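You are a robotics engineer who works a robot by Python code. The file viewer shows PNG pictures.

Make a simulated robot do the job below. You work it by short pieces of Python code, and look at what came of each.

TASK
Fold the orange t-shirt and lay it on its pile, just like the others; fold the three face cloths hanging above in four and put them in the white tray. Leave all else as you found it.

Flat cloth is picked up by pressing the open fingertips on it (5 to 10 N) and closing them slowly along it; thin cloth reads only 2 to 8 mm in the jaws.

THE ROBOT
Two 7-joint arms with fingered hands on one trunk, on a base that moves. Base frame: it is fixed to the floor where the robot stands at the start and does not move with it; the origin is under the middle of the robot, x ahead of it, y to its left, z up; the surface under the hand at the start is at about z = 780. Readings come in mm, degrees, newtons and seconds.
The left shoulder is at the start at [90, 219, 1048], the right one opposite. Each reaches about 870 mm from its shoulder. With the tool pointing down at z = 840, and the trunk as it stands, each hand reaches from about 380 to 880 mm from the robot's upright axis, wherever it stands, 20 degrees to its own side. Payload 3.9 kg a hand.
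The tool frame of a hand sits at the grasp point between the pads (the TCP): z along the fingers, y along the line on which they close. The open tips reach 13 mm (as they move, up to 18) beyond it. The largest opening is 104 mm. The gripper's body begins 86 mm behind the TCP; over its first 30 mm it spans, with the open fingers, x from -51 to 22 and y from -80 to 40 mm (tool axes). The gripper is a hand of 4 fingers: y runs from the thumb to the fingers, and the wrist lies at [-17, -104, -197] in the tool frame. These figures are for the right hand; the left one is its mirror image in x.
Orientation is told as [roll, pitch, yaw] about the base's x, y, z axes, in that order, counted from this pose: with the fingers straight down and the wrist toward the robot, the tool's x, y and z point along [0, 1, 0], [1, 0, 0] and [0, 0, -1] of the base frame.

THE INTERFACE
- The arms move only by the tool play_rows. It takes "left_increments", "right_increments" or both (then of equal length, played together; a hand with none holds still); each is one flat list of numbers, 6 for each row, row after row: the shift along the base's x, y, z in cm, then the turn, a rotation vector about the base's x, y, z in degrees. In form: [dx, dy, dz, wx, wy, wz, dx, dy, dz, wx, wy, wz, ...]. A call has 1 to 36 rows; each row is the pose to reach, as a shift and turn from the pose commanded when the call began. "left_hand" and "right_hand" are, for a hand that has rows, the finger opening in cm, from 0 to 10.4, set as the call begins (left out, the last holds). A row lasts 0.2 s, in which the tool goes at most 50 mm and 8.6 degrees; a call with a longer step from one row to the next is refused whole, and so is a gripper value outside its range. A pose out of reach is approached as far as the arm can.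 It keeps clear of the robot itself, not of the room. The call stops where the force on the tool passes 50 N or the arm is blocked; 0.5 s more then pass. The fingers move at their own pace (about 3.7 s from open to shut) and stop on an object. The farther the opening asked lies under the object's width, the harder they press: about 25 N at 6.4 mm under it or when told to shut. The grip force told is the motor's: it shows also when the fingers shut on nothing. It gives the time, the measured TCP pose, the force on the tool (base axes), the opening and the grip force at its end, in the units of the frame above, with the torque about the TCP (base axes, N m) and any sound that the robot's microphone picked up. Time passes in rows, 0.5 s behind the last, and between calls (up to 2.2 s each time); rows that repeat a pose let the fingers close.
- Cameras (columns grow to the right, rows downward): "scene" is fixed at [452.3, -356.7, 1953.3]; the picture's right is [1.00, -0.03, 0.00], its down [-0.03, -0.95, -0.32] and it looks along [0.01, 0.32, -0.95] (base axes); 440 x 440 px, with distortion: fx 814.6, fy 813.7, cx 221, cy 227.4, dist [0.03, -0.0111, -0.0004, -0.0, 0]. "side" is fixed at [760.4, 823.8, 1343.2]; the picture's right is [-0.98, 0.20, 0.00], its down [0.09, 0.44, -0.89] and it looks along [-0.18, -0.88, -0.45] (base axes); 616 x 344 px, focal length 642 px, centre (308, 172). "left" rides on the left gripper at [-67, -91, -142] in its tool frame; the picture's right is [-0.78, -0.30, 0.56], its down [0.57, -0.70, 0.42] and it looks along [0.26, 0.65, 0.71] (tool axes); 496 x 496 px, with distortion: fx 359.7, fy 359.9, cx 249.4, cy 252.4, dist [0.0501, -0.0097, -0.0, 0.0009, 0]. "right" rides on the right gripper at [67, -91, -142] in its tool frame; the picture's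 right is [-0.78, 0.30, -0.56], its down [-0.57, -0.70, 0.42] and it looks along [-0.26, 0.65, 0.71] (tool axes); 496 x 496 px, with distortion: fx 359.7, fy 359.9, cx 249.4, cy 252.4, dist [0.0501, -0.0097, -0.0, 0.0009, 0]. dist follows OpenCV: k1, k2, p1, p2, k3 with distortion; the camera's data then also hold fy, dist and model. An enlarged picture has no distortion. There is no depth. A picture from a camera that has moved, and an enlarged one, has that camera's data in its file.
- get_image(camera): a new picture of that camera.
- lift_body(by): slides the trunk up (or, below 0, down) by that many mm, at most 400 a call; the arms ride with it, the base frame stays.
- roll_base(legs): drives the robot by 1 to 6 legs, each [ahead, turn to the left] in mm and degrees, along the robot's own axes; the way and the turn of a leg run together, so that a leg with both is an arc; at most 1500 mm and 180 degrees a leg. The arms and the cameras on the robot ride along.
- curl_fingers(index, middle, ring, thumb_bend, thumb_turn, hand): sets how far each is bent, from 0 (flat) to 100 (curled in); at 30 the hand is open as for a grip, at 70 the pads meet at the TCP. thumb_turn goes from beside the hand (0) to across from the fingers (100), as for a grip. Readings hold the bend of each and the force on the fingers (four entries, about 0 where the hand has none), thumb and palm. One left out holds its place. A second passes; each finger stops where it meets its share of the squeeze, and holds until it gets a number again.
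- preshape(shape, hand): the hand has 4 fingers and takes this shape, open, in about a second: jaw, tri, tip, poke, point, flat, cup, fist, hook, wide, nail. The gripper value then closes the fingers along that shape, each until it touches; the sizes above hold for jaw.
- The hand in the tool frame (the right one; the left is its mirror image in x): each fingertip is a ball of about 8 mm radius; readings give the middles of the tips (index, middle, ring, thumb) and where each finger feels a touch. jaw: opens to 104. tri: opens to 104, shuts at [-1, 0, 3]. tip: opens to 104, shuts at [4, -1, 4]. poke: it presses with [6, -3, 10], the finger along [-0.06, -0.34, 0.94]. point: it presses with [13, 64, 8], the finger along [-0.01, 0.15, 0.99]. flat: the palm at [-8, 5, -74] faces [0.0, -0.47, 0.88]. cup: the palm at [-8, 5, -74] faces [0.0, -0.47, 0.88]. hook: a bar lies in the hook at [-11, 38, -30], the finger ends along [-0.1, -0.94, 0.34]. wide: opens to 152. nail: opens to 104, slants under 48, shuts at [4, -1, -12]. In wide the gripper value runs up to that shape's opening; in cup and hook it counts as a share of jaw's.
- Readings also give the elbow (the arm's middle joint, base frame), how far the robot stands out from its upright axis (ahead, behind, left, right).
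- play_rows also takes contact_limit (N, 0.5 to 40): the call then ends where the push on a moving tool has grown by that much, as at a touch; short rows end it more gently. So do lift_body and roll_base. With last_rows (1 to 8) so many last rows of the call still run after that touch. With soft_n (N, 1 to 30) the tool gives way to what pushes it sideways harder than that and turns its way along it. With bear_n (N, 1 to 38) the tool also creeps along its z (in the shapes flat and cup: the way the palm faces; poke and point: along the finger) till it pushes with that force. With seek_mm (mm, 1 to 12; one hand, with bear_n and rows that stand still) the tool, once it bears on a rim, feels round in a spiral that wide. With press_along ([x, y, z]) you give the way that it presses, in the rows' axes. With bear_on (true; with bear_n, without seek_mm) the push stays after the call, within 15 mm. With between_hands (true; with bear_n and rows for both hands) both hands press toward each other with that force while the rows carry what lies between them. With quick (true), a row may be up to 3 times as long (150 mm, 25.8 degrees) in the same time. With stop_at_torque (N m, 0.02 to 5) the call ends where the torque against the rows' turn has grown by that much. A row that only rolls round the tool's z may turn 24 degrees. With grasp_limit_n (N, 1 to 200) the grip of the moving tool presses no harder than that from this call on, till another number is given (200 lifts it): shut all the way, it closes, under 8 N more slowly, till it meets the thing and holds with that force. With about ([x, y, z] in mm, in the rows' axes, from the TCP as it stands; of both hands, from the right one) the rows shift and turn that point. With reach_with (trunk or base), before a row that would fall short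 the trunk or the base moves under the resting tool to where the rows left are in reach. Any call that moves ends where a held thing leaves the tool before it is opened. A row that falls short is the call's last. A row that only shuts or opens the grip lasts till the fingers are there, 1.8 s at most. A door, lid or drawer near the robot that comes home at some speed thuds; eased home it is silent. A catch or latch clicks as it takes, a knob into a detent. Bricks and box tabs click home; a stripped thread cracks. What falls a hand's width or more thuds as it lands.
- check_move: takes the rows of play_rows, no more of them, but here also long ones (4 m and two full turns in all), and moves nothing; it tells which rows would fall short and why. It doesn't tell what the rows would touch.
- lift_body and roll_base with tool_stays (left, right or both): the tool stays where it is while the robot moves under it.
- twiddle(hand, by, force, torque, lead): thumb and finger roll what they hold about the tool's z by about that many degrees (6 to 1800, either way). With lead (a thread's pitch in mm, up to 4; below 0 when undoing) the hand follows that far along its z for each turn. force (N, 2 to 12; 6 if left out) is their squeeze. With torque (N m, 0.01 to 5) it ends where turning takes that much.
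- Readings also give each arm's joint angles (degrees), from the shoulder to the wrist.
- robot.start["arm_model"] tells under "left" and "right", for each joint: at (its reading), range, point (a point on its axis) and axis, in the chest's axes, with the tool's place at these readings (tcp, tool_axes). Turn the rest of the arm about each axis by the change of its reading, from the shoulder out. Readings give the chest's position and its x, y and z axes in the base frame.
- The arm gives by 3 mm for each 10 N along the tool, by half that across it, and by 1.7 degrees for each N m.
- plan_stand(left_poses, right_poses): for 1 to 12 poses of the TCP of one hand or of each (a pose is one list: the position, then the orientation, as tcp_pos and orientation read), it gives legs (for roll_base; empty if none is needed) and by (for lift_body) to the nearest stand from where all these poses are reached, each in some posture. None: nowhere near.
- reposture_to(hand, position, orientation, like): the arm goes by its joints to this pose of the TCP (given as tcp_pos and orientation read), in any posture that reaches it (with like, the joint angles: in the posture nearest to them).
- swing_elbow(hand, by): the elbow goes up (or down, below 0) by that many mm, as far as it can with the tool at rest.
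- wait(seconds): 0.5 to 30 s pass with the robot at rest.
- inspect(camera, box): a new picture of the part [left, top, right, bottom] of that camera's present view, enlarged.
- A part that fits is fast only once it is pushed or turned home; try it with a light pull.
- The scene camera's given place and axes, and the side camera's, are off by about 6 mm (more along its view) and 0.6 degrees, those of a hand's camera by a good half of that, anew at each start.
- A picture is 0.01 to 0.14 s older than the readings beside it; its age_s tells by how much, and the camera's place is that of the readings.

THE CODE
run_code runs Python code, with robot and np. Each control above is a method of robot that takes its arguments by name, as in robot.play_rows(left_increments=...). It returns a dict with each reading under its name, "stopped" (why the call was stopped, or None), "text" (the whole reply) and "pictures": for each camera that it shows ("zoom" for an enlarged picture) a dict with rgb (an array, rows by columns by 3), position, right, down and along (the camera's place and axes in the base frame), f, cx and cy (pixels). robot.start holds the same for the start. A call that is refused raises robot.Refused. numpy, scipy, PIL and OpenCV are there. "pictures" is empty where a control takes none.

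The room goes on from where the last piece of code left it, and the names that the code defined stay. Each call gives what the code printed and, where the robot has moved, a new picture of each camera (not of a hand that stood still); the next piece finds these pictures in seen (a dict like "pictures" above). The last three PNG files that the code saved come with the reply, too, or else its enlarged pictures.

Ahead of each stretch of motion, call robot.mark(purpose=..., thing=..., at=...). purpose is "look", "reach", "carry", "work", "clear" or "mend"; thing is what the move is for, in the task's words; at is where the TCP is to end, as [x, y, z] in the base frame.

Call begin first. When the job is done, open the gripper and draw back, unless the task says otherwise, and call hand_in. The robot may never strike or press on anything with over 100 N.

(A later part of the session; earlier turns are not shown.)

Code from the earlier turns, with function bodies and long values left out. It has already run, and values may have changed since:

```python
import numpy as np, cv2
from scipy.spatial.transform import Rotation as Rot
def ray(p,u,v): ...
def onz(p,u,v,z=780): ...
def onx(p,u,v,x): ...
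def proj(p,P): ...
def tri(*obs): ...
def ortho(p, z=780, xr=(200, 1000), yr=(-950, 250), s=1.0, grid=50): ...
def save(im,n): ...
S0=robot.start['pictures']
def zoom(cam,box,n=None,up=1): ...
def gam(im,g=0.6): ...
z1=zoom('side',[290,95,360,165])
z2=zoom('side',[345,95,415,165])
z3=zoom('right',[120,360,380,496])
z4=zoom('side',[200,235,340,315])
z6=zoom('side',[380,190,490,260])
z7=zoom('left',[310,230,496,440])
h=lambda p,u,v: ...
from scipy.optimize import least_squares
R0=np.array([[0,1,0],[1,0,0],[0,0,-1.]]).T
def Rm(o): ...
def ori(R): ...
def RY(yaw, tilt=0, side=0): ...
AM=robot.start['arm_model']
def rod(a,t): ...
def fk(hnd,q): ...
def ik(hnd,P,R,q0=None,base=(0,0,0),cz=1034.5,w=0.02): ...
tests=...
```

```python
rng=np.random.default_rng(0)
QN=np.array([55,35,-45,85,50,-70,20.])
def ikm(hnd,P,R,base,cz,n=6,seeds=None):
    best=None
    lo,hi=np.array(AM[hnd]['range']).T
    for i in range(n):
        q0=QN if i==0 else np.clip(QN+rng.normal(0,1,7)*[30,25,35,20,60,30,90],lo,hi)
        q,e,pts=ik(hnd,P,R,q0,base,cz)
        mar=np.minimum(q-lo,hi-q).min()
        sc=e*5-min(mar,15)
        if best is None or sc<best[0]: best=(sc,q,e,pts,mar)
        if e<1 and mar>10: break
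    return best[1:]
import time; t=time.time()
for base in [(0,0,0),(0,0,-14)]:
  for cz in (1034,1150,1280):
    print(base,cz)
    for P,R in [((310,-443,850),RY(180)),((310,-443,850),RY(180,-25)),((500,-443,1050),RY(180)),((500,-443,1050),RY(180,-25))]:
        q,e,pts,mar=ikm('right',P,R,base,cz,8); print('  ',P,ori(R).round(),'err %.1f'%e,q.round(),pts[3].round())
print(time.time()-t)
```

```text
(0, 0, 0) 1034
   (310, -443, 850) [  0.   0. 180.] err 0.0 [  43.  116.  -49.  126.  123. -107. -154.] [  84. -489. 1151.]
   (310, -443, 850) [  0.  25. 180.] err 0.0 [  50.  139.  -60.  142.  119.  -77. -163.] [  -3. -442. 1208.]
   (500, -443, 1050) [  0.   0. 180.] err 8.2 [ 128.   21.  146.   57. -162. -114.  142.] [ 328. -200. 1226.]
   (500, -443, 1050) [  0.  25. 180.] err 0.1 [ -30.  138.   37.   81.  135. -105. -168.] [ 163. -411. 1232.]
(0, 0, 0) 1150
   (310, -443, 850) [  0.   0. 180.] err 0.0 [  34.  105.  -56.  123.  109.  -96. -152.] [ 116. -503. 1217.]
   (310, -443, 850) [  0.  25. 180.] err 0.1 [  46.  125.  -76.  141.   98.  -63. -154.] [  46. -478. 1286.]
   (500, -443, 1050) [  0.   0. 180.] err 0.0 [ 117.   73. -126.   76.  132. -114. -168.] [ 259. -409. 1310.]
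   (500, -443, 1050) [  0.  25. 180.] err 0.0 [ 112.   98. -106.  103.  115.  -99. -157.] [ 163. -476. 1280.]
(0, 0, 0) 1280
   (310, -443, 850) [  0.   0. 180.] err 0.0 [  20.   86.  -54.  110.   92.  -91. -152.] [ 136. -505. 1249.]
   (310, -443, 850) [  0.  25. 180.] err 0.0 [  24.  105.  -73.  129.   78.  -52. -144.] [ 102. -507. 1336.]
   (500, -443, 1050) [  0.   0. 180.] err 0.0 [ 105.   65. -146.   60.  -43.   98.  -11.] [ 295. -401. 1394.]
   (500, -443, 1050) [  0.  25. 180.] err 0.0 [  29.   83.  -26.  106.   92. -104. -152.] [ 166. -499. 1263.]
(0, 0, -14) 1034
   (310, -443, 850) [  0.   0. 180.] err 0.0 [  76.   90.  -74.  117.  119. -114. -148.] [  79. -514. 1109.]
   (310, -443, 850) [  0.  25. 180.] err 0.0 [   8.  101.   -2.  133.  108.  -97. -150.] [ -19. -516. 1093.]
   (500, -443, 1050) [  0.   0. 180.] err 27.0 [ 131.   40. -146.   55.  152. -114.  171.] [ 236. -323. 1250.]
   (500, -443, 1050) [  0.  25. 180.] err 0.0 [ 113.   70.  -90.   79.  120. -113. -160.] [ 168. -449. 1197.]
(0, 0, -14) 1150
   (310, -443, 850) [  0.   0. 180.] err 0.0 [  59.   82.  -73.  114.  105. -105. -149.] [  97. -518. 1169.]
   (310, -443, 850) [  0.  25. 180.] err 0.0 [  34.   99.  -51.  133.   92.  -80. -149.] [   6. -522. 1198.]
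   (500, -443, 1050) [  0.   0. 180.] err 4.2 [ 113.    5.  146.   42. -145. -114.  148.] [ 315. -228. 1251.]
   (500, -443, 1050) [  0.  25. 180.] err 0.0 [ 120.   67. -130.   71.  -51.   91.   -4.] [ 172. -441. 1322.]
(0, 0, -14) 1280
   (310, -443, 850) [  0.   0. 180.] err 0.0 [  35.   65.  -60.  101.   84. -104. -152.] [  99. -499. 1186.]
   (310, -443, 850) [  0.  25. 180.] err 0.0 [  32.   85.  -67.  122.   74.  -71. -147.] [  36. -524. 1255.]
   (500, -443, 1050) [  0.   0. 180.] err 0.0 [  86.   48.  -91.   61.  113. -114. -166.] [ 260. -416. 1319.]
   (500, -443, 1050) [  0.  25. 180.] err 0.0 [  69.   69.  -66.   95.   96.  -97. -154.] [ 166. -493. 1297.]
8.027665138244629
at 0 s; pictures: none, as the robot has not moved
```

```python
tests=[('left',(668,82,792),RY(-75)),('left',(668,-165,808),RY(-75)),('left',(668,-165,808),RY(-70,-10)),('left',(668,-165,808),RY(-80)),
('right',(385,12,792),RY(90)),('right',(385,-95,805),RY(90,25)),('right',(662,-362,792),RY(75)),('right',(662,-110,815),RY(75)),('right',(662,-110,815),RY(80,-15)),
('left',(380,-285,792),RY(-90)),('left',(380,-180,808),RY(-90,25)),('left',(745,-70,820),RY(-35)),('right',(745,-205,820),RY(35)),('left',(360,-70,795),RY(-35)),('right',(360,-205,795),RY(35))]
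for base,cz in [((0,0,0),1034),((0,0,0),1110),((0,0,-7),1110)]:
  print(base,cz)
  for hnd,P,R in tests:
    q,e,pts,mar=ikm(hnd,P,R,base,cz,2); print('  ',hnd,P,ori(R).round(),'err %.1f'%e,q.round(),pts[3].round())
cmd={h:[np.array(robot.start[h+'_tcp_pos']),Rm(robot.start[h+'_orientation'])] for h in('left','right')}
def inc(hnd,poses):
    P0,Rc=cmd[hnd]; out=[]
    for P,R in poses: out+=list((np.array(P,float)-P0)/10)+list(np.degrees(Rot.from_matrix(R@Rc.T).as_rotvec()))
    return [round(float(v),3) for v in out]
r=robot.check_move(left_increments=inc('left',[((668,82,900),RY(-75)),((668,82,792),RY(-75)),((668,-50,910),RY(-75)),((668,-165,808),RY(-75))]),
 right_increments=inc('right',[((385,-50,900),RY(90)),((385,12,792),RY(90)),((385,-45,840),RY(90,10)),((385,-95,805),RY(90,25))]))
print(r)
```

```text
(0, 0, 0) 1034
   left (668, 82, 792) [  0.   0. -75.] err 0.0 [ 56.  32. -34.  75.  79. -78. -38.] [335. 318. 928.]
   left (668, -165, 808) [  0.   0. -75.] err 0.1 [ 79.   1. -42.  41.  72. -66. -31.] [360. 130. 989.]
   left (668, -165, 808) [  0.  10. -70.] err 4.2 [ 92.  -6. -60.  21.  88. -65. -29.] [ 345.   78. 1038.]
   left (668, -165, 808) [  0.   0. -80.] err 0.1 [ 83.  -3. -40.  31.  76. -68. -42.] [ 357.  110. 1008.]
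   right (385, 12, 792) [ 0.  0. 90.] err 0.0 [ 38.  48. -45. 136.  73. -73. -10.] [ 259. -401.  893.]
   right (385, -95, 805) [  0. -25.  90.] err 0.0 [  0.  34.  -2. 136.  93. -85. -44.] [ 100. -385.  794.]
   right (662, -362, 792) [ 0.  0. 75.] err 0.0 [ 54.  47. -18.  53.  87. -93. -70.] [ 308. -389.  959.]
   right (662, -110, 815) [ 0.  0. 75.] err 0.0 [ 55.  36. -31.  78.  81. -81. -38.] [ 329. -337.  933.]
   right (662, -110, 815) [ 0. 15. 80.] err 0.0 [ 64.  32. -39.  70.  77. -90. -39.] [ 354. -304.  964.]
   left (380, -285, 792) [  0.   0. -90.] err 0.0 [ 63.   2. -64.  95.  58. -69.   5.] [337. 157. 908.]
   left (380, -180, 808) [ -0. -25. -90.] err 0.0 [ 40.  29. -57. 124.  60. -48.  -7.] [282. 317. 849.]
   left (745, -70, 820) [  0.   0. -35.] err 0.0 [ 75.  12. -50.  50.  55. -61.  12.] [370. 186. 980.]
   right (745, -205, 820) [ 0.  0. 35.] err 0.0 [ 58.  41. -35.  69.  67. -67.  -9.] [ 330. -352.  954.]
   left (360, -70, 795) [  0.   0. -35.] err 0.0 [  -1.   -9.  -56.  131.  -17. -102.   10.] [ 84. 153. 752.]
   right (360, -205, 795) [ 0.  0. 35.] err 47.9 [  -1.    8.    3.  143.   36. -114.  -14.] [  92. -263.  747.]
(0, 0, 0) 1110
   left (668, 82, 792) [  0.   0. -75.] err 0.0 [ 52.  29. -37.  69.  77. -71. -44.] [326. 309. 980.]
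   left (668, -165, 808) [  0.   0. -75.] err 0.3 [ 79.  -6. -46.  26.  78. -58. -41.] [ 347.  101. 1059.]
   left (668, -165, 808) [  0.  10. -70.] err 9.7 [ 86.  -8. -66.  21.  90. -57. -31.] [ 341.   80. 1079.]
   left (668, -165, 808) [  0.   0. -80.] err 4.7 [ 82.  -6. -52.  21.  89. -58. -49.] [ 347.   94. 1071.]
   right (385, 12, 792) [ 0.  0. 90.] err 0.0 [ 35.  48. -55. 131.  65. -64. -14.] [ 243. -406.  957.]
   right (385, -95, 805) [  0. -25.  90.] err 0.0 [ -4.  38.  -9. 130.  91. -76. -55.] [  77. -396.  877.]
   right (662, -362, 792) [ 0.  0. 75.] err 0.0 [ 52.  43. -20.  45.  85. -87. -78.] [ 312. -373. 1017.]
   right (662, -110, 815) [ 0.  0. 75.] err 0.0 [ 50.  34. -34.  74.  79. -75. -43.] [ 319. -331.  983.]
   right (662, -110, 815) [ 0. 15. 80.] err 0.0 [ 60.  30. -43.  67.  74. -82. -43.] [ 346. -299. 1012.]
   left (380, -285, 792) [  0.   0. -90.] err 0.0 [ 57.   1. -70.  90.  53. -62.   2.] [319. 161. 954.]
   left (380, -180, 808) [ -0. -25. -90.] err 0.0 [ 36.  29. -63. 118.  58. -40. -14.] [264. 322. 910.]
   left (745, -70, 820) [  0.   0. -35.] err 0.0 [ 71.   8. -53.  43.  54. -52.  10.] [ 361.  173. 1031.]
   right (745, -205, 820) [ 0.  0. 35.] err 0.0 [ 54.  38. -38.  65.  65. -60. -12.] [ 323. -345. 1004.]
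   left (360, -70, 795) [  0.   0. -35.] err 0.0 [ 28.  30. -71. 133.   7. -85.  54.] [225. 330. 885.]
   right (360, -205, 795) [ 0.  0. 35.] err 12.8 [ -15.  -22.   -1.  143.    5. -105.  -46.] [  35. -114.  843.]
(0, 0, -7) 1110
   left (668, 82, 792) [  0.   0. -75.] err 0.0 [ 44.  39. -32.  79.  78. -71. -40.] [334. 327. 971.]
   left (668, -165, 808) [  0.   0. -75.] err 0.0 [ 65.  11. -46.  54.  69. -62. -27.] [ 378.  155. 1009.]
   left (668, -165, 808) [  0.  10. -70.] err 0.0 [ 72.   5. -49.  42.  66. -66. -21.] [ 377.  115. 1037.]
   left (668, -165, 808) [  0.   0. -80.] err 0.0 [ 67.   9. -43.  49.  72. -64. -36.] [ 378.  143. 1016.]
   right (385, 12, 792) [ 0.  0. 90.] err 0.0 [ 40.  40. -59. 125.  67. -66. -17.] [ 227. -395.  948.]
   right (385, -95, 805) [  0. -25.  90.] err 0.0 [  6.  39. -19. 125.  92. -74. -55.] [  80. -407.  882.]
   right (662, -362, 792) [ 0.  0. 75.] err 4.0 [ 69.  31. -33.  21.  90. -83. -88.] [ 325. -335. 1062.]
   right (662, -110, 815) [ 0.  0. 75.] err 0.0 [ 58.  23. -37.  63.  78. -75. -48.] [ 311. -308.  997.]
   right (662, -110, 815) [ 0. 15. 80.] err 0.0 [ 67.  17. -45.  52.  73. -82. -49.] [ 334. -269. 1029.]
   left (380, -285, 792) [  0.   0. -90.] err 0.0 [ 54.  10. -68.  97.  50. -62.   6.] [344. 165. 947.]
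   left (380, -180, 808) [ -0. -25. -90.] err 0.0 [ 32.  37. -61. 123.  54. -38.  -8.] [284. 330. 915.]
   left (745, -70, 820) [  0.   0. -35.] err 0.0 [ 62.  21. -50.  60.  49. -57.  17.] [ 381.  205. 1006.]
   right (745, -205, 820) [ 0.  0. 35.] err 0.0 [ 63.  26. -41.  51.  66. -58. -17.] [ 319. -317. 1020.]
   left (360, -70, 795) [  0.   0. -35.] err 0.0 [ 23.  35. -68. 137.   4. -87.  56.] [241. 332. 885.]
   right (360, -205, 795) [ 0.  0. 35.] err 0.1 [-17.  -7. -12. 143.  13. -98. -34.] [  -7. -180.  828.]
{'stopped': None, 'text': 'every row is in reach\nleft fingertips at the last pose, as now bent (base frame): [[672.0, -225.0, 805.0], [694.0, -220.0, 804.0], [717.0, -214.0, 808.0], [652.0, -107.0, 807.0]]\nright fingertips at the last pose, as now bent (base frame): [[373.0, -40.0, 827.0], [396.0, -39.0, 827.0], [420.0, -41.0, 830.0], [385.0, -149.0, 779.0]]', 'every row is in reach': '', 'left fingertips at the last pose, as now bent (base frame)': [[672.0, -225.0, 805.0], [694.0, -220.0, 804.0], [717.0, -214.0, 808.0], [652.0, -107.0, 807.0]], 'right fingertips at the last pose, as now bent (base frame)': [[373.0, -40.0, 827.0], [396.0, -39.0, 827.0], [420.0, -41.0, 830.0], [385.0, -149.0, 779.0]], 'pictures': {}}
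at 0 s; pictures: scene, side
```

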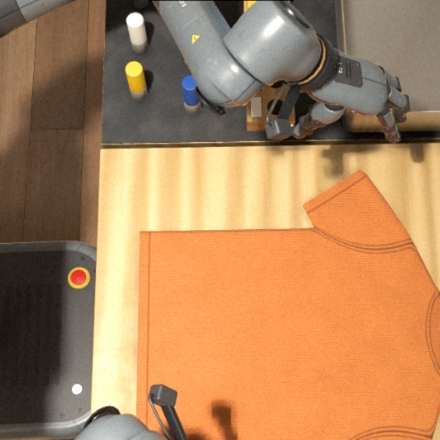

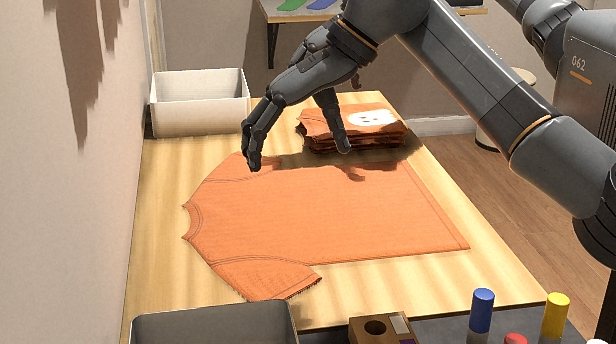

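```python
from scipy.interpolate import PchipInterpolator
last={}
def show(r,hs=('left','right')):
    global last; last=r
    print('t',r.get('t'),'stopped',r['stopped'],'chest',r.get('chest position'))
    for h in hs:
        print(' ',h,r[h+'_tcp_pos'],r[h+'_orientation'],'F',r[h+'_ft_force'],'w',r[h+'_width'],'g',r[h+'_gripper_force'],'ff',r[h+'_finger forces'],'elb',r[h+'_elbow'],'q',r[h+'_joint angles'])
    known=('left_','right_','t:','trunk','robot x','stands','chest')
    for l in r['text'].split('\n'):
        if not l.startswith(known): print('  >',l)
def sync(r,hs=('left','right')):
    for h in hs: cmd[h]=[np.array(r[h+'_tcp_pos'],float),Rm(r[h+'_orientation'])]
par={'left':np.array([0,0,0.]),'right':np.array([0,0,0.])}   # yaw, tilt, side as commanded
def getpar(R,ref):
    a=Rot.from_matrix(R@R0.T).as_euler('xyz',degrees=True); v=np.array([a[2],-a[1],a[0]])
    v[0]+=360*np.round((ref[0]-v[0])/360); return v
def path(hnd,keys,n,ease=True):
    # keys: (fraction, x,y,z,yaw,tilt,side); starts at the commanded pose
    p0=getpar(cmd[hnd][1],par[hnd])
    K=np.array([[0,*cmd[hnd][0],*p0]]+[list(k)+[0]*(7-len(k)) for k in keys],float)
    s=np.arange(1,n+1)/n
    if ease: s=0.55*s+0.45*(1-np.cos(np.pi*s))/2
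    V=PchipInterpolator(K[:,0],K[:,1:])(s*K[-1,0])
    return [(v[:3],RY(*v[3:])) for v in V],V[-1,3:]
def steps(hnd,poses):
    P=[tuple(cmd[hnd])]+poses
    return max(np.linalg.norm(a[0]-b[0]) for a,b in zip(P,P[1:])),max(np.degrees(Rot.from_matrix(a[1]@b[1].T).magnitude()) for a,b in zip(P,P[1:]))
def go(left=None,right=None,n=None,vmax=45,wmax=8.2,check=False,hold=0,ease=True,quiet=False,**kw):
    ks={h:k for h,k in(('left',left),('right',right)) if k is not None}
    nn=n or 1
    while True:
        ps={h:path(h,k,nn,ease) for h,k in ks.items()}
        st=[steps(h,ps[h][0]) for h in ps]
        if max(s[0] for s in st)<=vmax and max(s[1] for s in st)<=wmax: break
        nn+=1
        if nn>36: raise Exception('too long')
    args={h+'_increments':inc(h,ps[h][0]+[ps[h][0][-1]]*hold) for h in ps}
    c=robot.check_move(**args)
    if check or 'every row is in reach' not in c['text']:
        print(nn,'rows;',c['text'])
        if check or not kw.pop('force',False): return None
    kw.pop('force',None)
    r=robot.play_rows(**args,**kw)
    for h in ps: cmd[h]=[ps[h][0][-1][0].copy(),ps[h][0][-1][1]]; par[h]=ps[h][1]
    if r['stopped'] or 'bear_n' in kw or 'soft_n' in kw: sync(r,list(ps))
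    if not quiet: print(nn,'rows'); show(r,list(ps))
    return r
robot.mark(purpose='reach',thing='orange t-shirt',at=[672,76,815])
r=robot.lift_body(by=60); sync(r); show(r)
r=go(left=[(0.6,665,78,900,-55),(1,672,76,822,-75)],right=[(0.6,400,-70,890,62),(1,385,10,822,90)],left_hand=4.0,right_hand=3.2)
```

```text
t 1.3 stopped None chest [0.4, 0.0, 1095.2]
  left [619.8, 87.7, 1057.8] [0.0, 0.3, -0.3] F [0.1, -0.1, 0.0] w 103.7 g 0.2 ff [0.0, 0.1, 0.1, 0.1, 0.0, 0.0] elb [341.0, 363.0, 1090.0] q [71.9, 48.4, -43.8, 107.1, 56.1, -97.3, 61.3]
  right [488.9, -318.6, 1002.0] [-0.4, -0.3, 0.0] F [0.1, -0.3, 0.4] w 103.7 g 0.1 ff [0.0, 0.0, 0.0, 0.0, 0.1, 0.0] elb [73.9, -501.8, 1173.0] q [-36.6, 102.8, 46.5, 133.9, 79.3, -61.8, 49.7]
15 rows; right hand would fall short: row 5, 6, 7, 12, 13, 14, 15 (row 5: joint 1, 4 at its end (1 is at the shoulder); short by 11.0 mm and 2.0 degrees; another posture of the arm reaches the last pose; with reach_with the robot looks for a place from which the rows are in reach)
left fingertips at the last pose, as now bent (base frame): [[675.0, 16.0, 820.0], [698.0, 21.0, 819.0], [721.0, 27.0, 823.0], [656.0, 134.0, 822.0]]
right fingertips at the last pose, as now bent (base frame): [[373.0, 69.0, 821.0], [396.0, 70.0, 819.0], [420.0, 70.0, 823.0], [385.0, -50.0, 822.0]]
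at 1 s; pictures: scene, right, left, side
```

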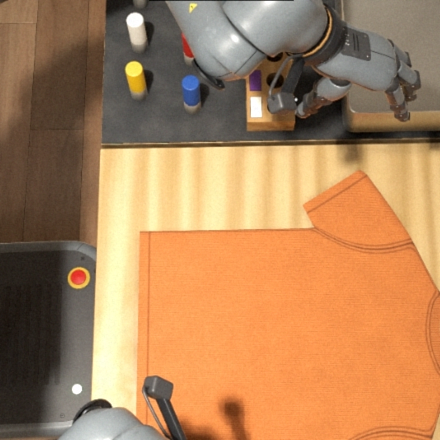

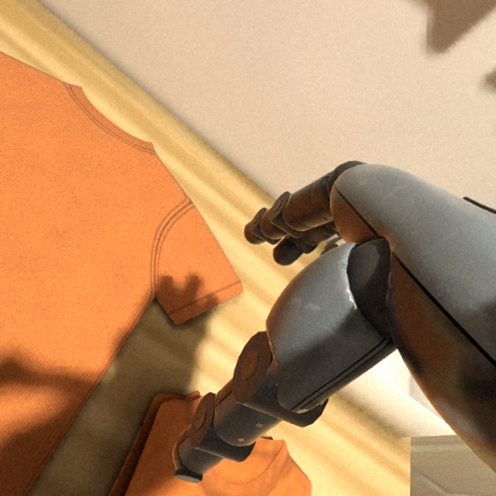

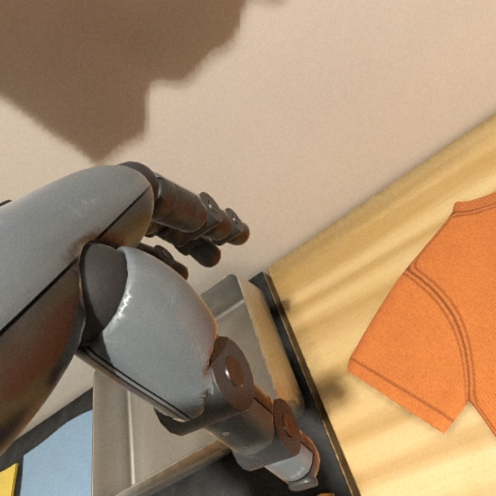

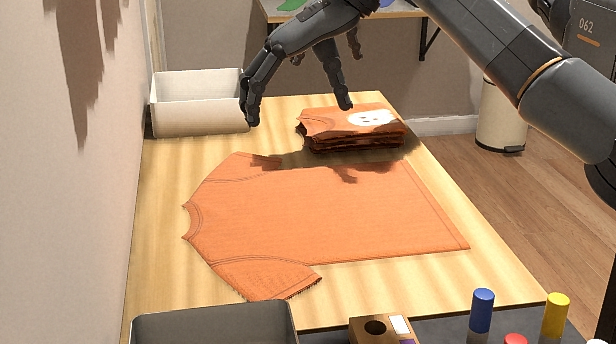

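```python
S1=dict(seen)
q0=np.array(last['right_joint angles']); cz=1095
def preview(hnd,q0,q1,cz):
    for s in np.linspace(0,1,7):
        p,R,pts=fk(hnd,q0+(q1-q0)*s); o=np.array([0,0,cz]); print(round(s,2),(p+o).round(),ori(R).round(),'elb',(pts[3]+o).round(),'wr',(pts[5]+o).round())
for seed in ([35,48,-55,131,65,-64,-14],[20,55,-30,131,75,-64,-14]):
    q1,e,pts=ik('right',(385,-5,875),RY(90),seed,cz=cz); print(q1,e); preview('right',q0,q1,cz)
```

```text
[ 40.4  53.  -42.7 138.   79.1 -71.6  -9.4] 0.003434367715867671
0.0 [ 488. -319. 1002.] [-0. -0. -0.] elb [  74. -502. 1173.] wr [ 383. -334. 1198.]
0.17 [ 477. -330.  971.] [1. 2. 5.] elb [  65. -511. 1129.] wr [ 381. -359. 1171.]
0.33 [ 471. -305.  937.] [ 4.  3. 15.] elb [  76. -513. 1081.] wr [ 388. -358. 1137.]
0.5 [ 467. -249.  907.] [ 7.  3. 29.] elb [ 105. -506. 1037.] wr [ 402. -329. 1105.]
0.67 [ 457. -170.  889.] [ 7.  1. 46.] elb [ 149. -488. 1002.] wr [ 417. -272. 1083.]
0.83 [430. -83. 881.] [ 5. -1. 67.] elb [ 203. -458.  982.] wr [ 420. -195. 1073.]
1.0 [385.  -5. 875.] [-0. -0. 90.] elb [ 259. -419.  980.] wr [ 402. -109. 1072.]
[ 36.1  48.1 -38.8 137.7  76.4 -77.1 -10.5] 0.004757341864264979
0.0 [ 488. -319. 1002.] [-0. -0. -0.] elb [  74. -502. 1173.] wr [ 383. -334. 1198.]
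0.17 [ 475. -336.  970.] [1. 2. 4.] elb [  63. -512. 1126.] wr [ 379. -363. 1170.]
0.33 [ 467. -315.  933.] [ 4.  4. 14.] elb [  71. -513. 1074.] wr [ 385. -365. 1134.]
0.5 [ 463. -260.  901.] [ 7.  4. 27.] elb [  99. -503. 1024.] wr [ 400. -336. 1101.]
0.67 [ 453. -180.  882.] [ 8.  2. 45.] elb [ 142. -482.  984.] wr [ 415. -279. 1078.]
0.83 [429. -89. 875.] [ 5. -0. 66.] elb [ 196. -450.  959.] wr [ 419. -200. 1069.]
1.0 [385.  -5. 875.] [-0. -0. 90.] elb [ 252. -406.  952.] wr [ 402. -109. 1072.]
at 1 s; pictures: none, as the robot has not moved
```

```python
robot.mark(purpose='reach',thing='orange t-shirt',at=[385,10,822])
r=robot.reposture_to(hand='right',position=[385,-5,875],orientation=[0,0,90],like=[40,53,-43,138,79,-72,-9]); sync(r,['right']); show(r)
r=go(left=[(0.6,665,78,910,-55),(1,672,76,822,-75)],right=[(1,385,10,822,90)],left_hand=4.0,right_hand=3.2)
```

```text
t 4.4 stopped None chest [0.2, 0.1, 1094.1]
  left [619.7, 88.2, 1058.9] [0.0, 0.3, -0.3] F [0.1, 0.2, 0.1] w 103.7 g 0.2 ff [0.1, 0.0, 0.0, 0.1, 0.0, 0.0] elb [340.8, 364.1, 1092.0] q [72.4, 48.7, -44.1, 107.0, 56.6, -97.1, 61.3]
  right [385.4, -4.8, 875.3] [0.3, -0.1, 90.0] F [0.3, 0.1, 0.1] w 103.7 g 0.1 ff [0.1, 0.1, 0.0, 0.0, 0.0, 0.0] elb [259.9, -417.9, 979.0] q [40.5, 52.9, -42.5, 137.9, 79.4, -71.8, -9.4]
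14 rows
t 7.8 stopped None chest [0.1, 0.1, 1094.1]
  left [671.4, 75.7, 823.2] [-0.2, 0.1, -75.1] F [0.1, 0.1, 0.1] w 38.9 g 0.0 ff [0.0, 0.0, 0.1, 0.0, 0.1, 0.0] elb [340.1, 326.0, 1004.1] q [59.1, 35.5, -44.3, 72.1, 86.4, -69.6, -39.6]
  right [384.7, 9.5, 821.3] [-0.2, 0.0, 89.9] F [-0.2, -0.1, 0.3] w 31.2 g 0.1 ff [0.0, 0.1, 0.0, 0.1, 0.0, 0.0] elb [252.9, -409.0, 955.1] q [37.3, 49.8, -50.3, 134.9, 69.8, -67.6, -11.1]
  > left joints allow a turn about the tool's z of: [30.0, -170.0]
  > right joints allow a turn about the tool's z of: [90.0, -190.0]
at 8 s; pictures: scene, right, left, side
```

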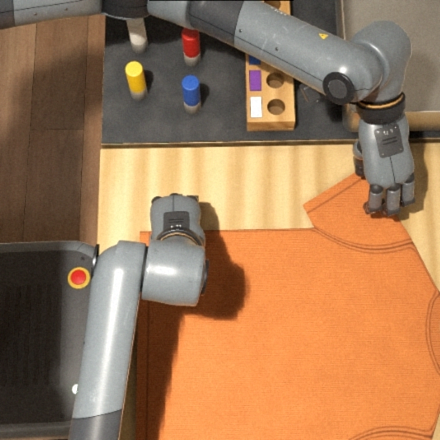

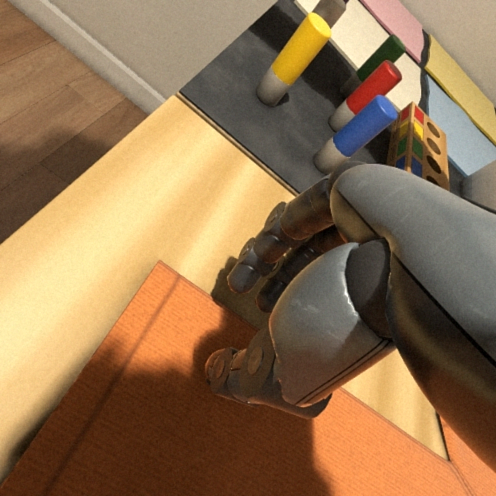

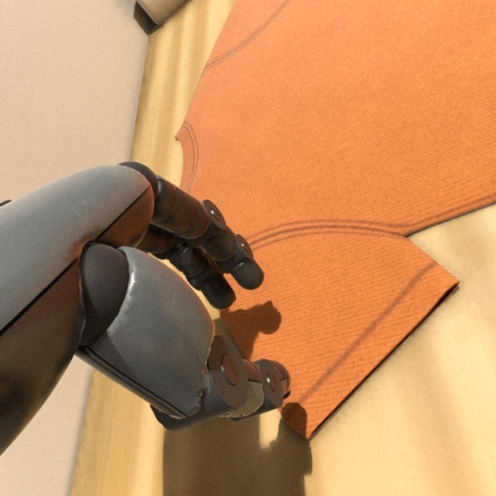

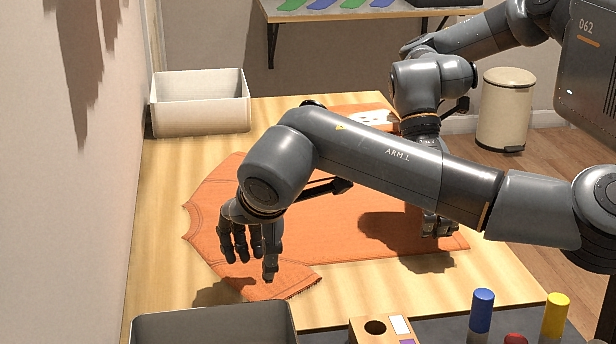

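```python
def tips(r,h):
    R=Rm(r[h+'_orientation']); return np.array(r[h+'_tcp_pos'])+np.array(r[h+'_fingertips'])@R.T
def topv(p,xr,yr,z=785,s=2.5,pts=(),grid=20):
    im=ortho(p,z,xr,yr,s,grid)
    for P in pts: cv2.circle(im,(int((yr[1]-P[1])*s),int((xr[1]-P[0])*s)),int(8*s),(0,255,0),1)
    return im
print(tips(last,'left'),tips(last,'right'))
a=topv(seen['left'],(540,820),(-100,160),pts=tips(last,'left')); b=topv(seen['right'],(300,580),(-100,160),pts=tips(last,'right'))
save(np.hstack([a,b]),'a.png')
```

```text
[[669.8  47.3 820.1]
 [688.9  52.2 819.7]
 [709.7  57.1 823.2]
 [663.8 104.  820.2]] [[375.9  32.7 817.2]
 [396.   33.5 817.4]
 [416.6  33.7 821.7]
 [384.9 -15.9 818.1]]
at 8 s; pictures: a.png
```

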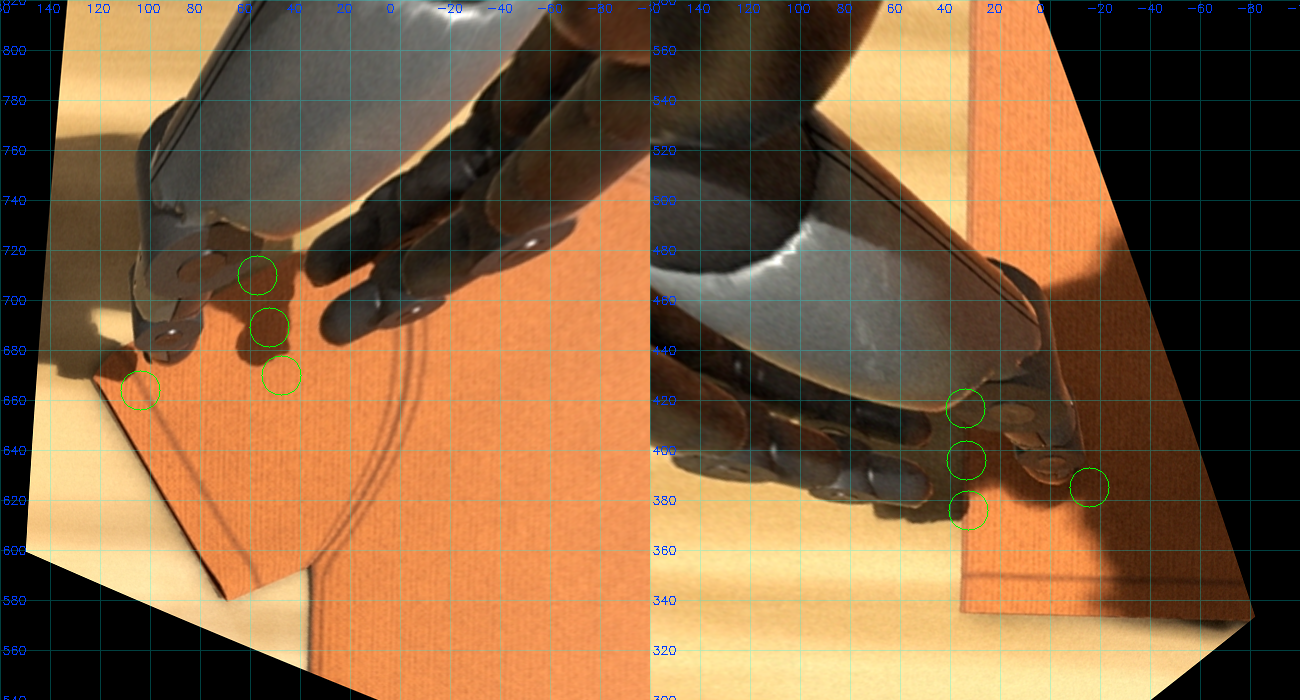

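```python
robot.mark(purpose='reach',thing='orange t-shirt',at=[668,80,795])
r=go(left=[(1,668,80,808,-75)],right=[(1,385,15,807,90)],n=3,hold=6,bear_n=7)
print(r['text'])
```

```text
3 rows
t 9.9 stopped None chest [-1.0, 0.1, 1094.1]
  left [667.0, 79.5, 788.7] [0.0, -0.1, -75.1] F [-0.7, 0.5, 6.6] w 39.4 g 0.1 ff [0.0, 0.0, 0.0, 0.0, 0.0, 0.1] elb [332.8, 324.9, 988.9] q [56.2, 34.6, -45.0, 71.1, 85.2, -66.9, -41.9]
  right [384.2, 15.3, 794.2] [-0.4, 0.2, 90.0] F [0.3, -0.2, 6.3] w 32.2 g 0.1 ff [0.1, 0.0, 0.0, 0.0, 0.0, 0.0] elb [249.1, -403.1, 944.0] q [35.9, 48.1, -53.8, 132.5, 65.8, -65.5, -12.3]
  > left joints allow a turn about the tool's z of: [30.0, -170.0]
  > right joints allow a turn about the tool's z of: [120.0, -190.0]
t: 9.9
left_tcp_pos: [667.0, 79.5, 788.7]
left_orientation: [0.0, -0.1, -75.1]
left_ft_force: [-0.7, 0.5, 6.6]
left_mean force: [-0.07, -0.01, 1.45]
left_moment: [0.0, -0.01, 0.02]
left_width: 39.4
left_gripper_force: 0.1
left_shape: jaw
left_bend: [55.0, 55.0, 54.0, 55.0, 100.0]
left_finger forces: [0.0, 0.0, 0.0, 0.0, 0.0, 0.1]
left_fingertips: [[-8.8, 27.0, 3.1], [10.9, 27.2, 3.4], [32.2, 27.8, -0.2], [-0.1, -29.3, 3.1]]
left_joint angles: [56.2, 34.6, -45.0, 71.1, 85.2, -66.9, -41.9]
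left_elbow: [332.8, 324.9, 988.9]
right_tcp_pos: [384.2, 15.3, 794.2]
right_orientation: [-0.4, 0.2, 90.0]
right_ft_force: [0.3, -0.2, 6.3]
right_mean force: [0.18, -0.22, 4.54]
right_moment: [-0.18, -0.01, 0.01]
right_width: 32.2
right_gripper_force: 0.1
right_shape: jaw
right_bend: [58.0, 57.0, 57.0, 57.0, 100.0]
right_finger forces: [0.1, 0.0, 0.0, 0.0, 0.0, 0.0]
right_fingertips: [[8.9, 23.2, 4.1], [-11.2, 24.0, 3.9], [-31.9, 24.3, -0.3], [-0.2, -25.4, 3.2]]
right_joint angles: [35.9, 48.1, -53.8, 132.5, 65.8, -65.5, -12.3]
right_elbow: [249.1, -403.1, 944.0]
left joints allow a turn about the tool's z of: [30.0, -170.0]
right joints allow a turn about the tool's z of: [120.0, -190.0]
trunk travel left (down, up): [-547.0, 393.0]
robot x, y, heading: [1.7, 1.2, 0.1]
stands out: [730.0, 240.0, 410.0, 480.0]
chest position: [-1.0, 0.1, 1094.1]
chest axes: [[1.0, 0.0001, 0.0011], [-0.0001, 1.0, 0.0001], [-0.0011, -0.0001, 1.0]]
at 10 s; pictures: scene, right, left, side
```

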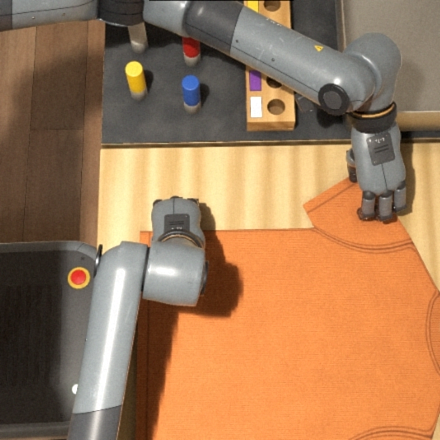

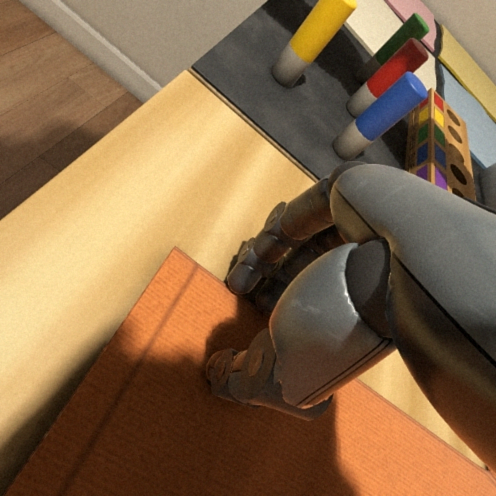

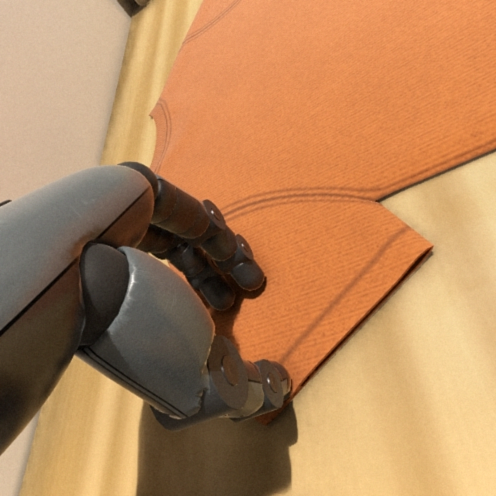

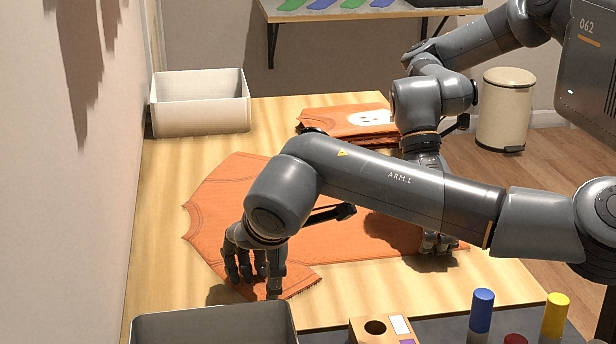

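```python
robot.mark(purpose='work',thing='orange t-shirt',at=[670,68,789])
r=go(left=[(1,670,68,788.7,-75)],right=[(1,384.5,6,794.2,90)],n=5,hold=4,ease=False,bear_n=7,left_hand=0,right_hand=0)
print(r['left_fingertips'],r['right_fingertips'])
```

```text
5 rows
t 12.2 stopped None chest [-1.2, -0.3, 1094.0]
  left [670.0, 67.5, 789.5] [0.1, -0.1, -75.1] F [-0.7, -0.8, 6.8] w 0.0 g 25.0 ff [0.0, 0.0, 0.1, 0.1, 0.1, 0.0] elb [336.9, 316.0, 990.1] q [57.2, 32.9, -45.4, 69.7, 84.6, -66.7, -41.5]
  right [384.3, 5.8, 794.5] [-0.2, -0.3, 90.0] F [0.4, -1.4, 5.4] w 0.0 g 25.4 ff [0.0, 0.0, 0.0, 0.0, 0.1, 0.0] elb [243.0, -411.2, 947.1] q [34.9, 49.9, -52.5, 133.1, 67.6, -64.9, -13.7]
  > left joints allow a turn about the tool's z of: [30.0, -160.0]
  > right joints allow a turn about the tool's z of: [120.0, -190.0]
[[-7.3, 3.9, 5.3], [10.7, 4.8, 5.1], [28.4, -0.1, 1.2], [1.8, -9.2, 4.1]] [[7.5, 3.5, 4.4], [-11.6, 3.1, 4.7], [-28.7, 0.7, 0.1], [-2.3, -10.1, 2.8]]
at 12 s; pictures: scene, right, left, side
```

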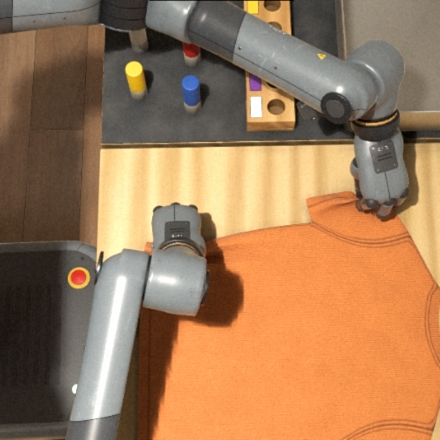

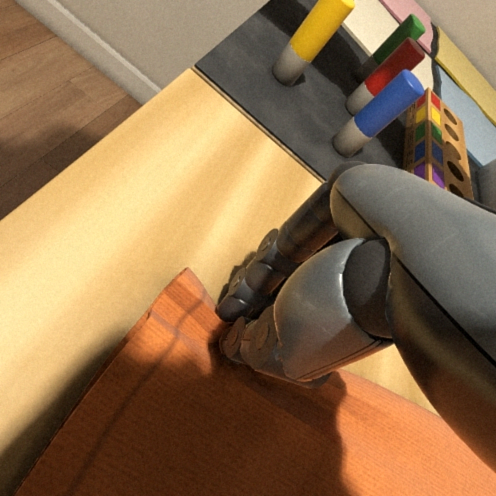

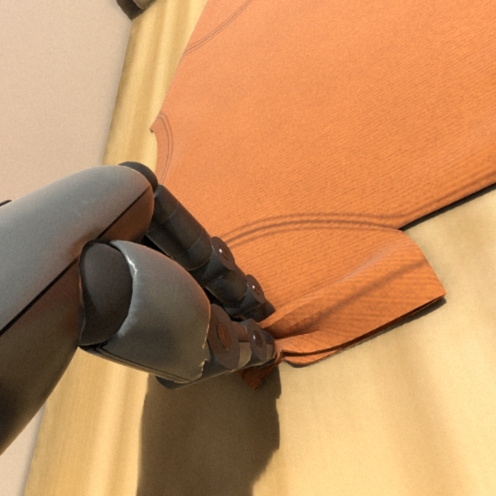

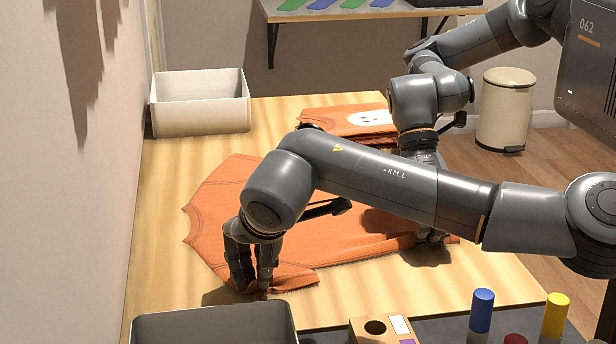

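```python
save(np.hstack([ortho(seen['scene'],785,(280,860),(-420,180),1.1),ortho(seen['side'],785,(280,860),(-420,180),1.1)]),'a.png')
za=zoom('right',[140,220,340,420]); zb=zoom('left',[200,250,400,450]); save(np.hstack([gam(za['rgb']),gam(zb['rgb'])]),'b.png')
```

```text
at 13 s; pictures: a.png, b.png
```

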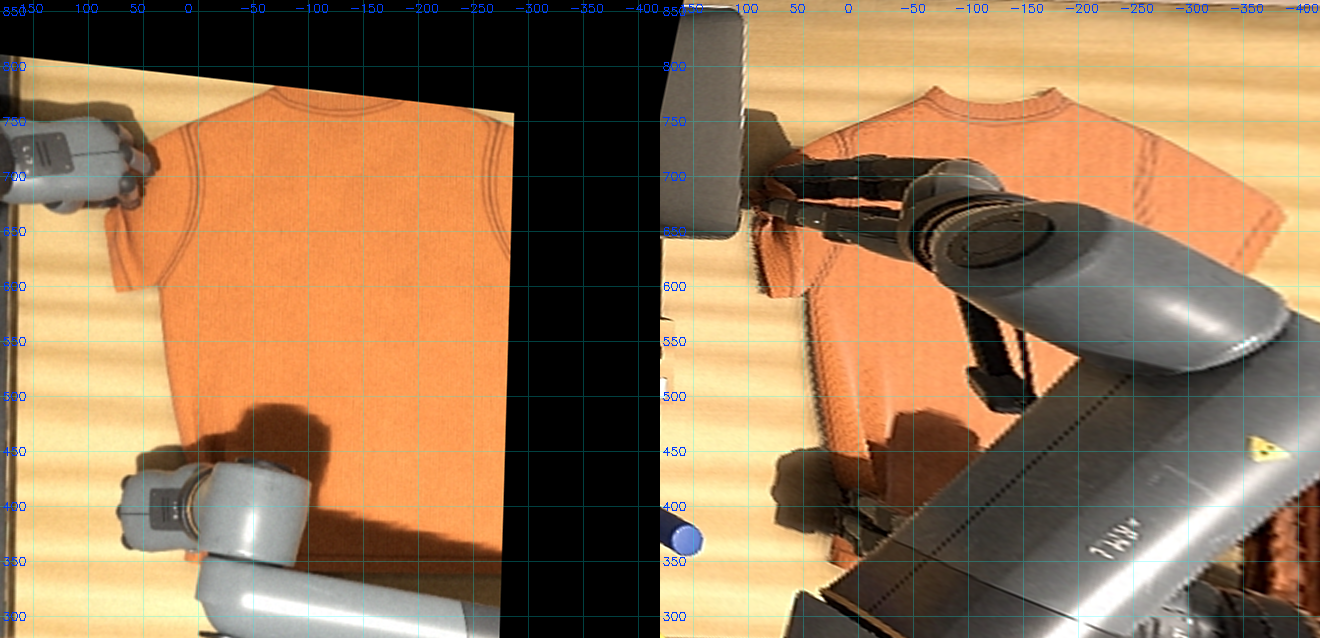

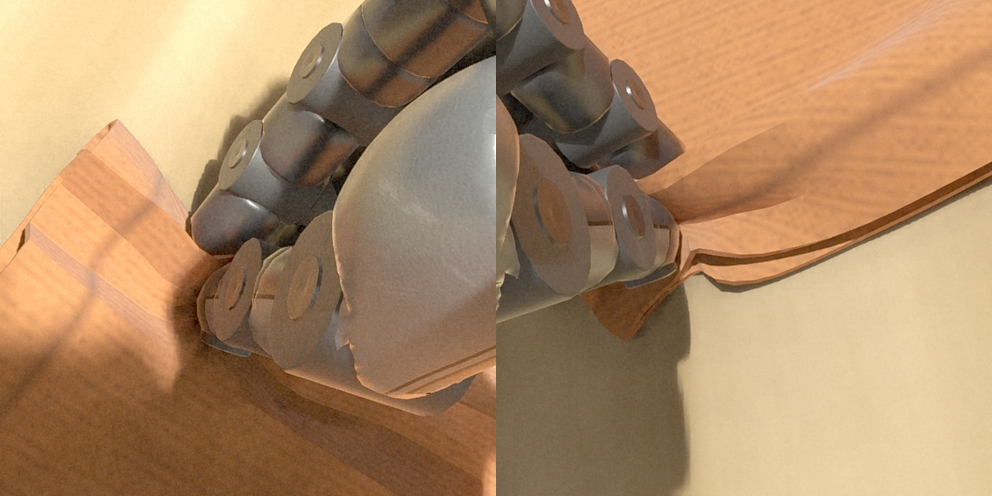

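```python
robot.mark(purpose='work',thing='orange t-shirt',at=[670,-135,815])
r=go(left=[(0.3,670,38,848,-75),(0.62,670,-30,886,-75),(1,670,-105,858,-76)],right=[(0.3,384.5,-5,816,90,3),(0.62,384.5,-33,832,90,10),(1,384.5,-60,826,90,20)],n=11)
```

```text
11 rows
t 15.5 stopped None chest [0.1, -0.1, 1094.2]
  left [670.4, -104.5, 853.4] [0.2, 0.0, -75.6] F [-0.3, 0.0, -0.1] w 0.0 g 25.1 ff [0.1, 0.1, 0.1, 0.0, 0.0, 0.0] elb [368.9, 200.1, 1030.9] q [72.4, 13.5, -48.9, 56.0, 78.9, -65.9, -29.8]
  right [385.5, -60.9, 823.4] [0.4, -19.6, 90.1] F [0.4, -0.3, -0.3] w 0.0 g 24.9 ff [0.1, 0.1, 0.0, 0.0, 0.0, 0.0] elb [153.0, -473.0, 969.9] q [14.8, 64.4, -28.6, 135.7, 99.0, -52.4, -42.3]
  > left joints allow a turn about the tool's z of: [10.0, -120.0]
  > right joints allow a turn about the tool's z of: [20.0, -180.0]
at 15 s; pictures: scene, right, left, side
```

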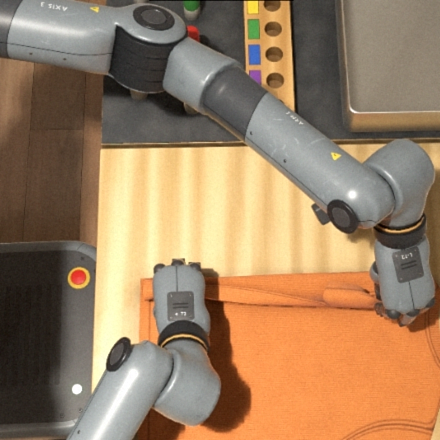

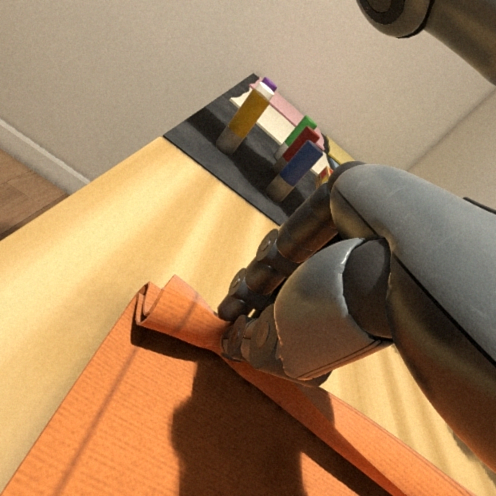

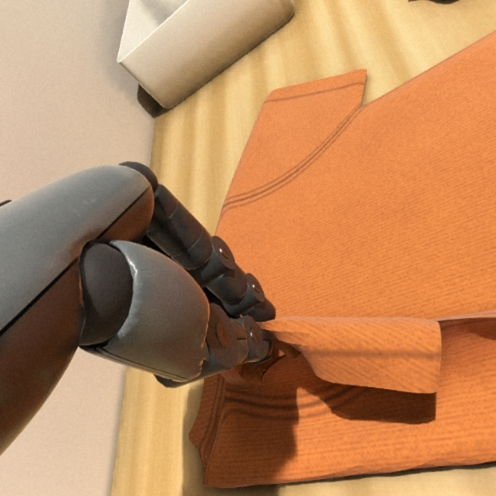

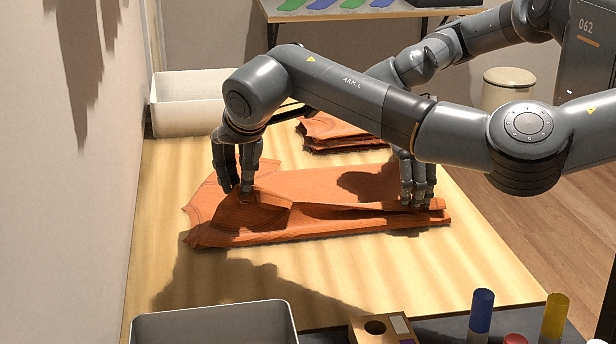

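```python
def views(xr=(280,860),yr=(-420,180),z=785,s=1.1,cams=('scene','side'),n='a.png',src=None):
    src=src or seen
    save(np.hstack([ortho(src[c],z,xr,yr,s,50 if s<2 else 20) for c in cams]),n)
views(); views(cams=('left','right'),n='c.png')
z=zoom('side',[170,150,470,270],'b.png',2)
```

```text
at 16 s; pictures: a.png, c.png, b.png
```

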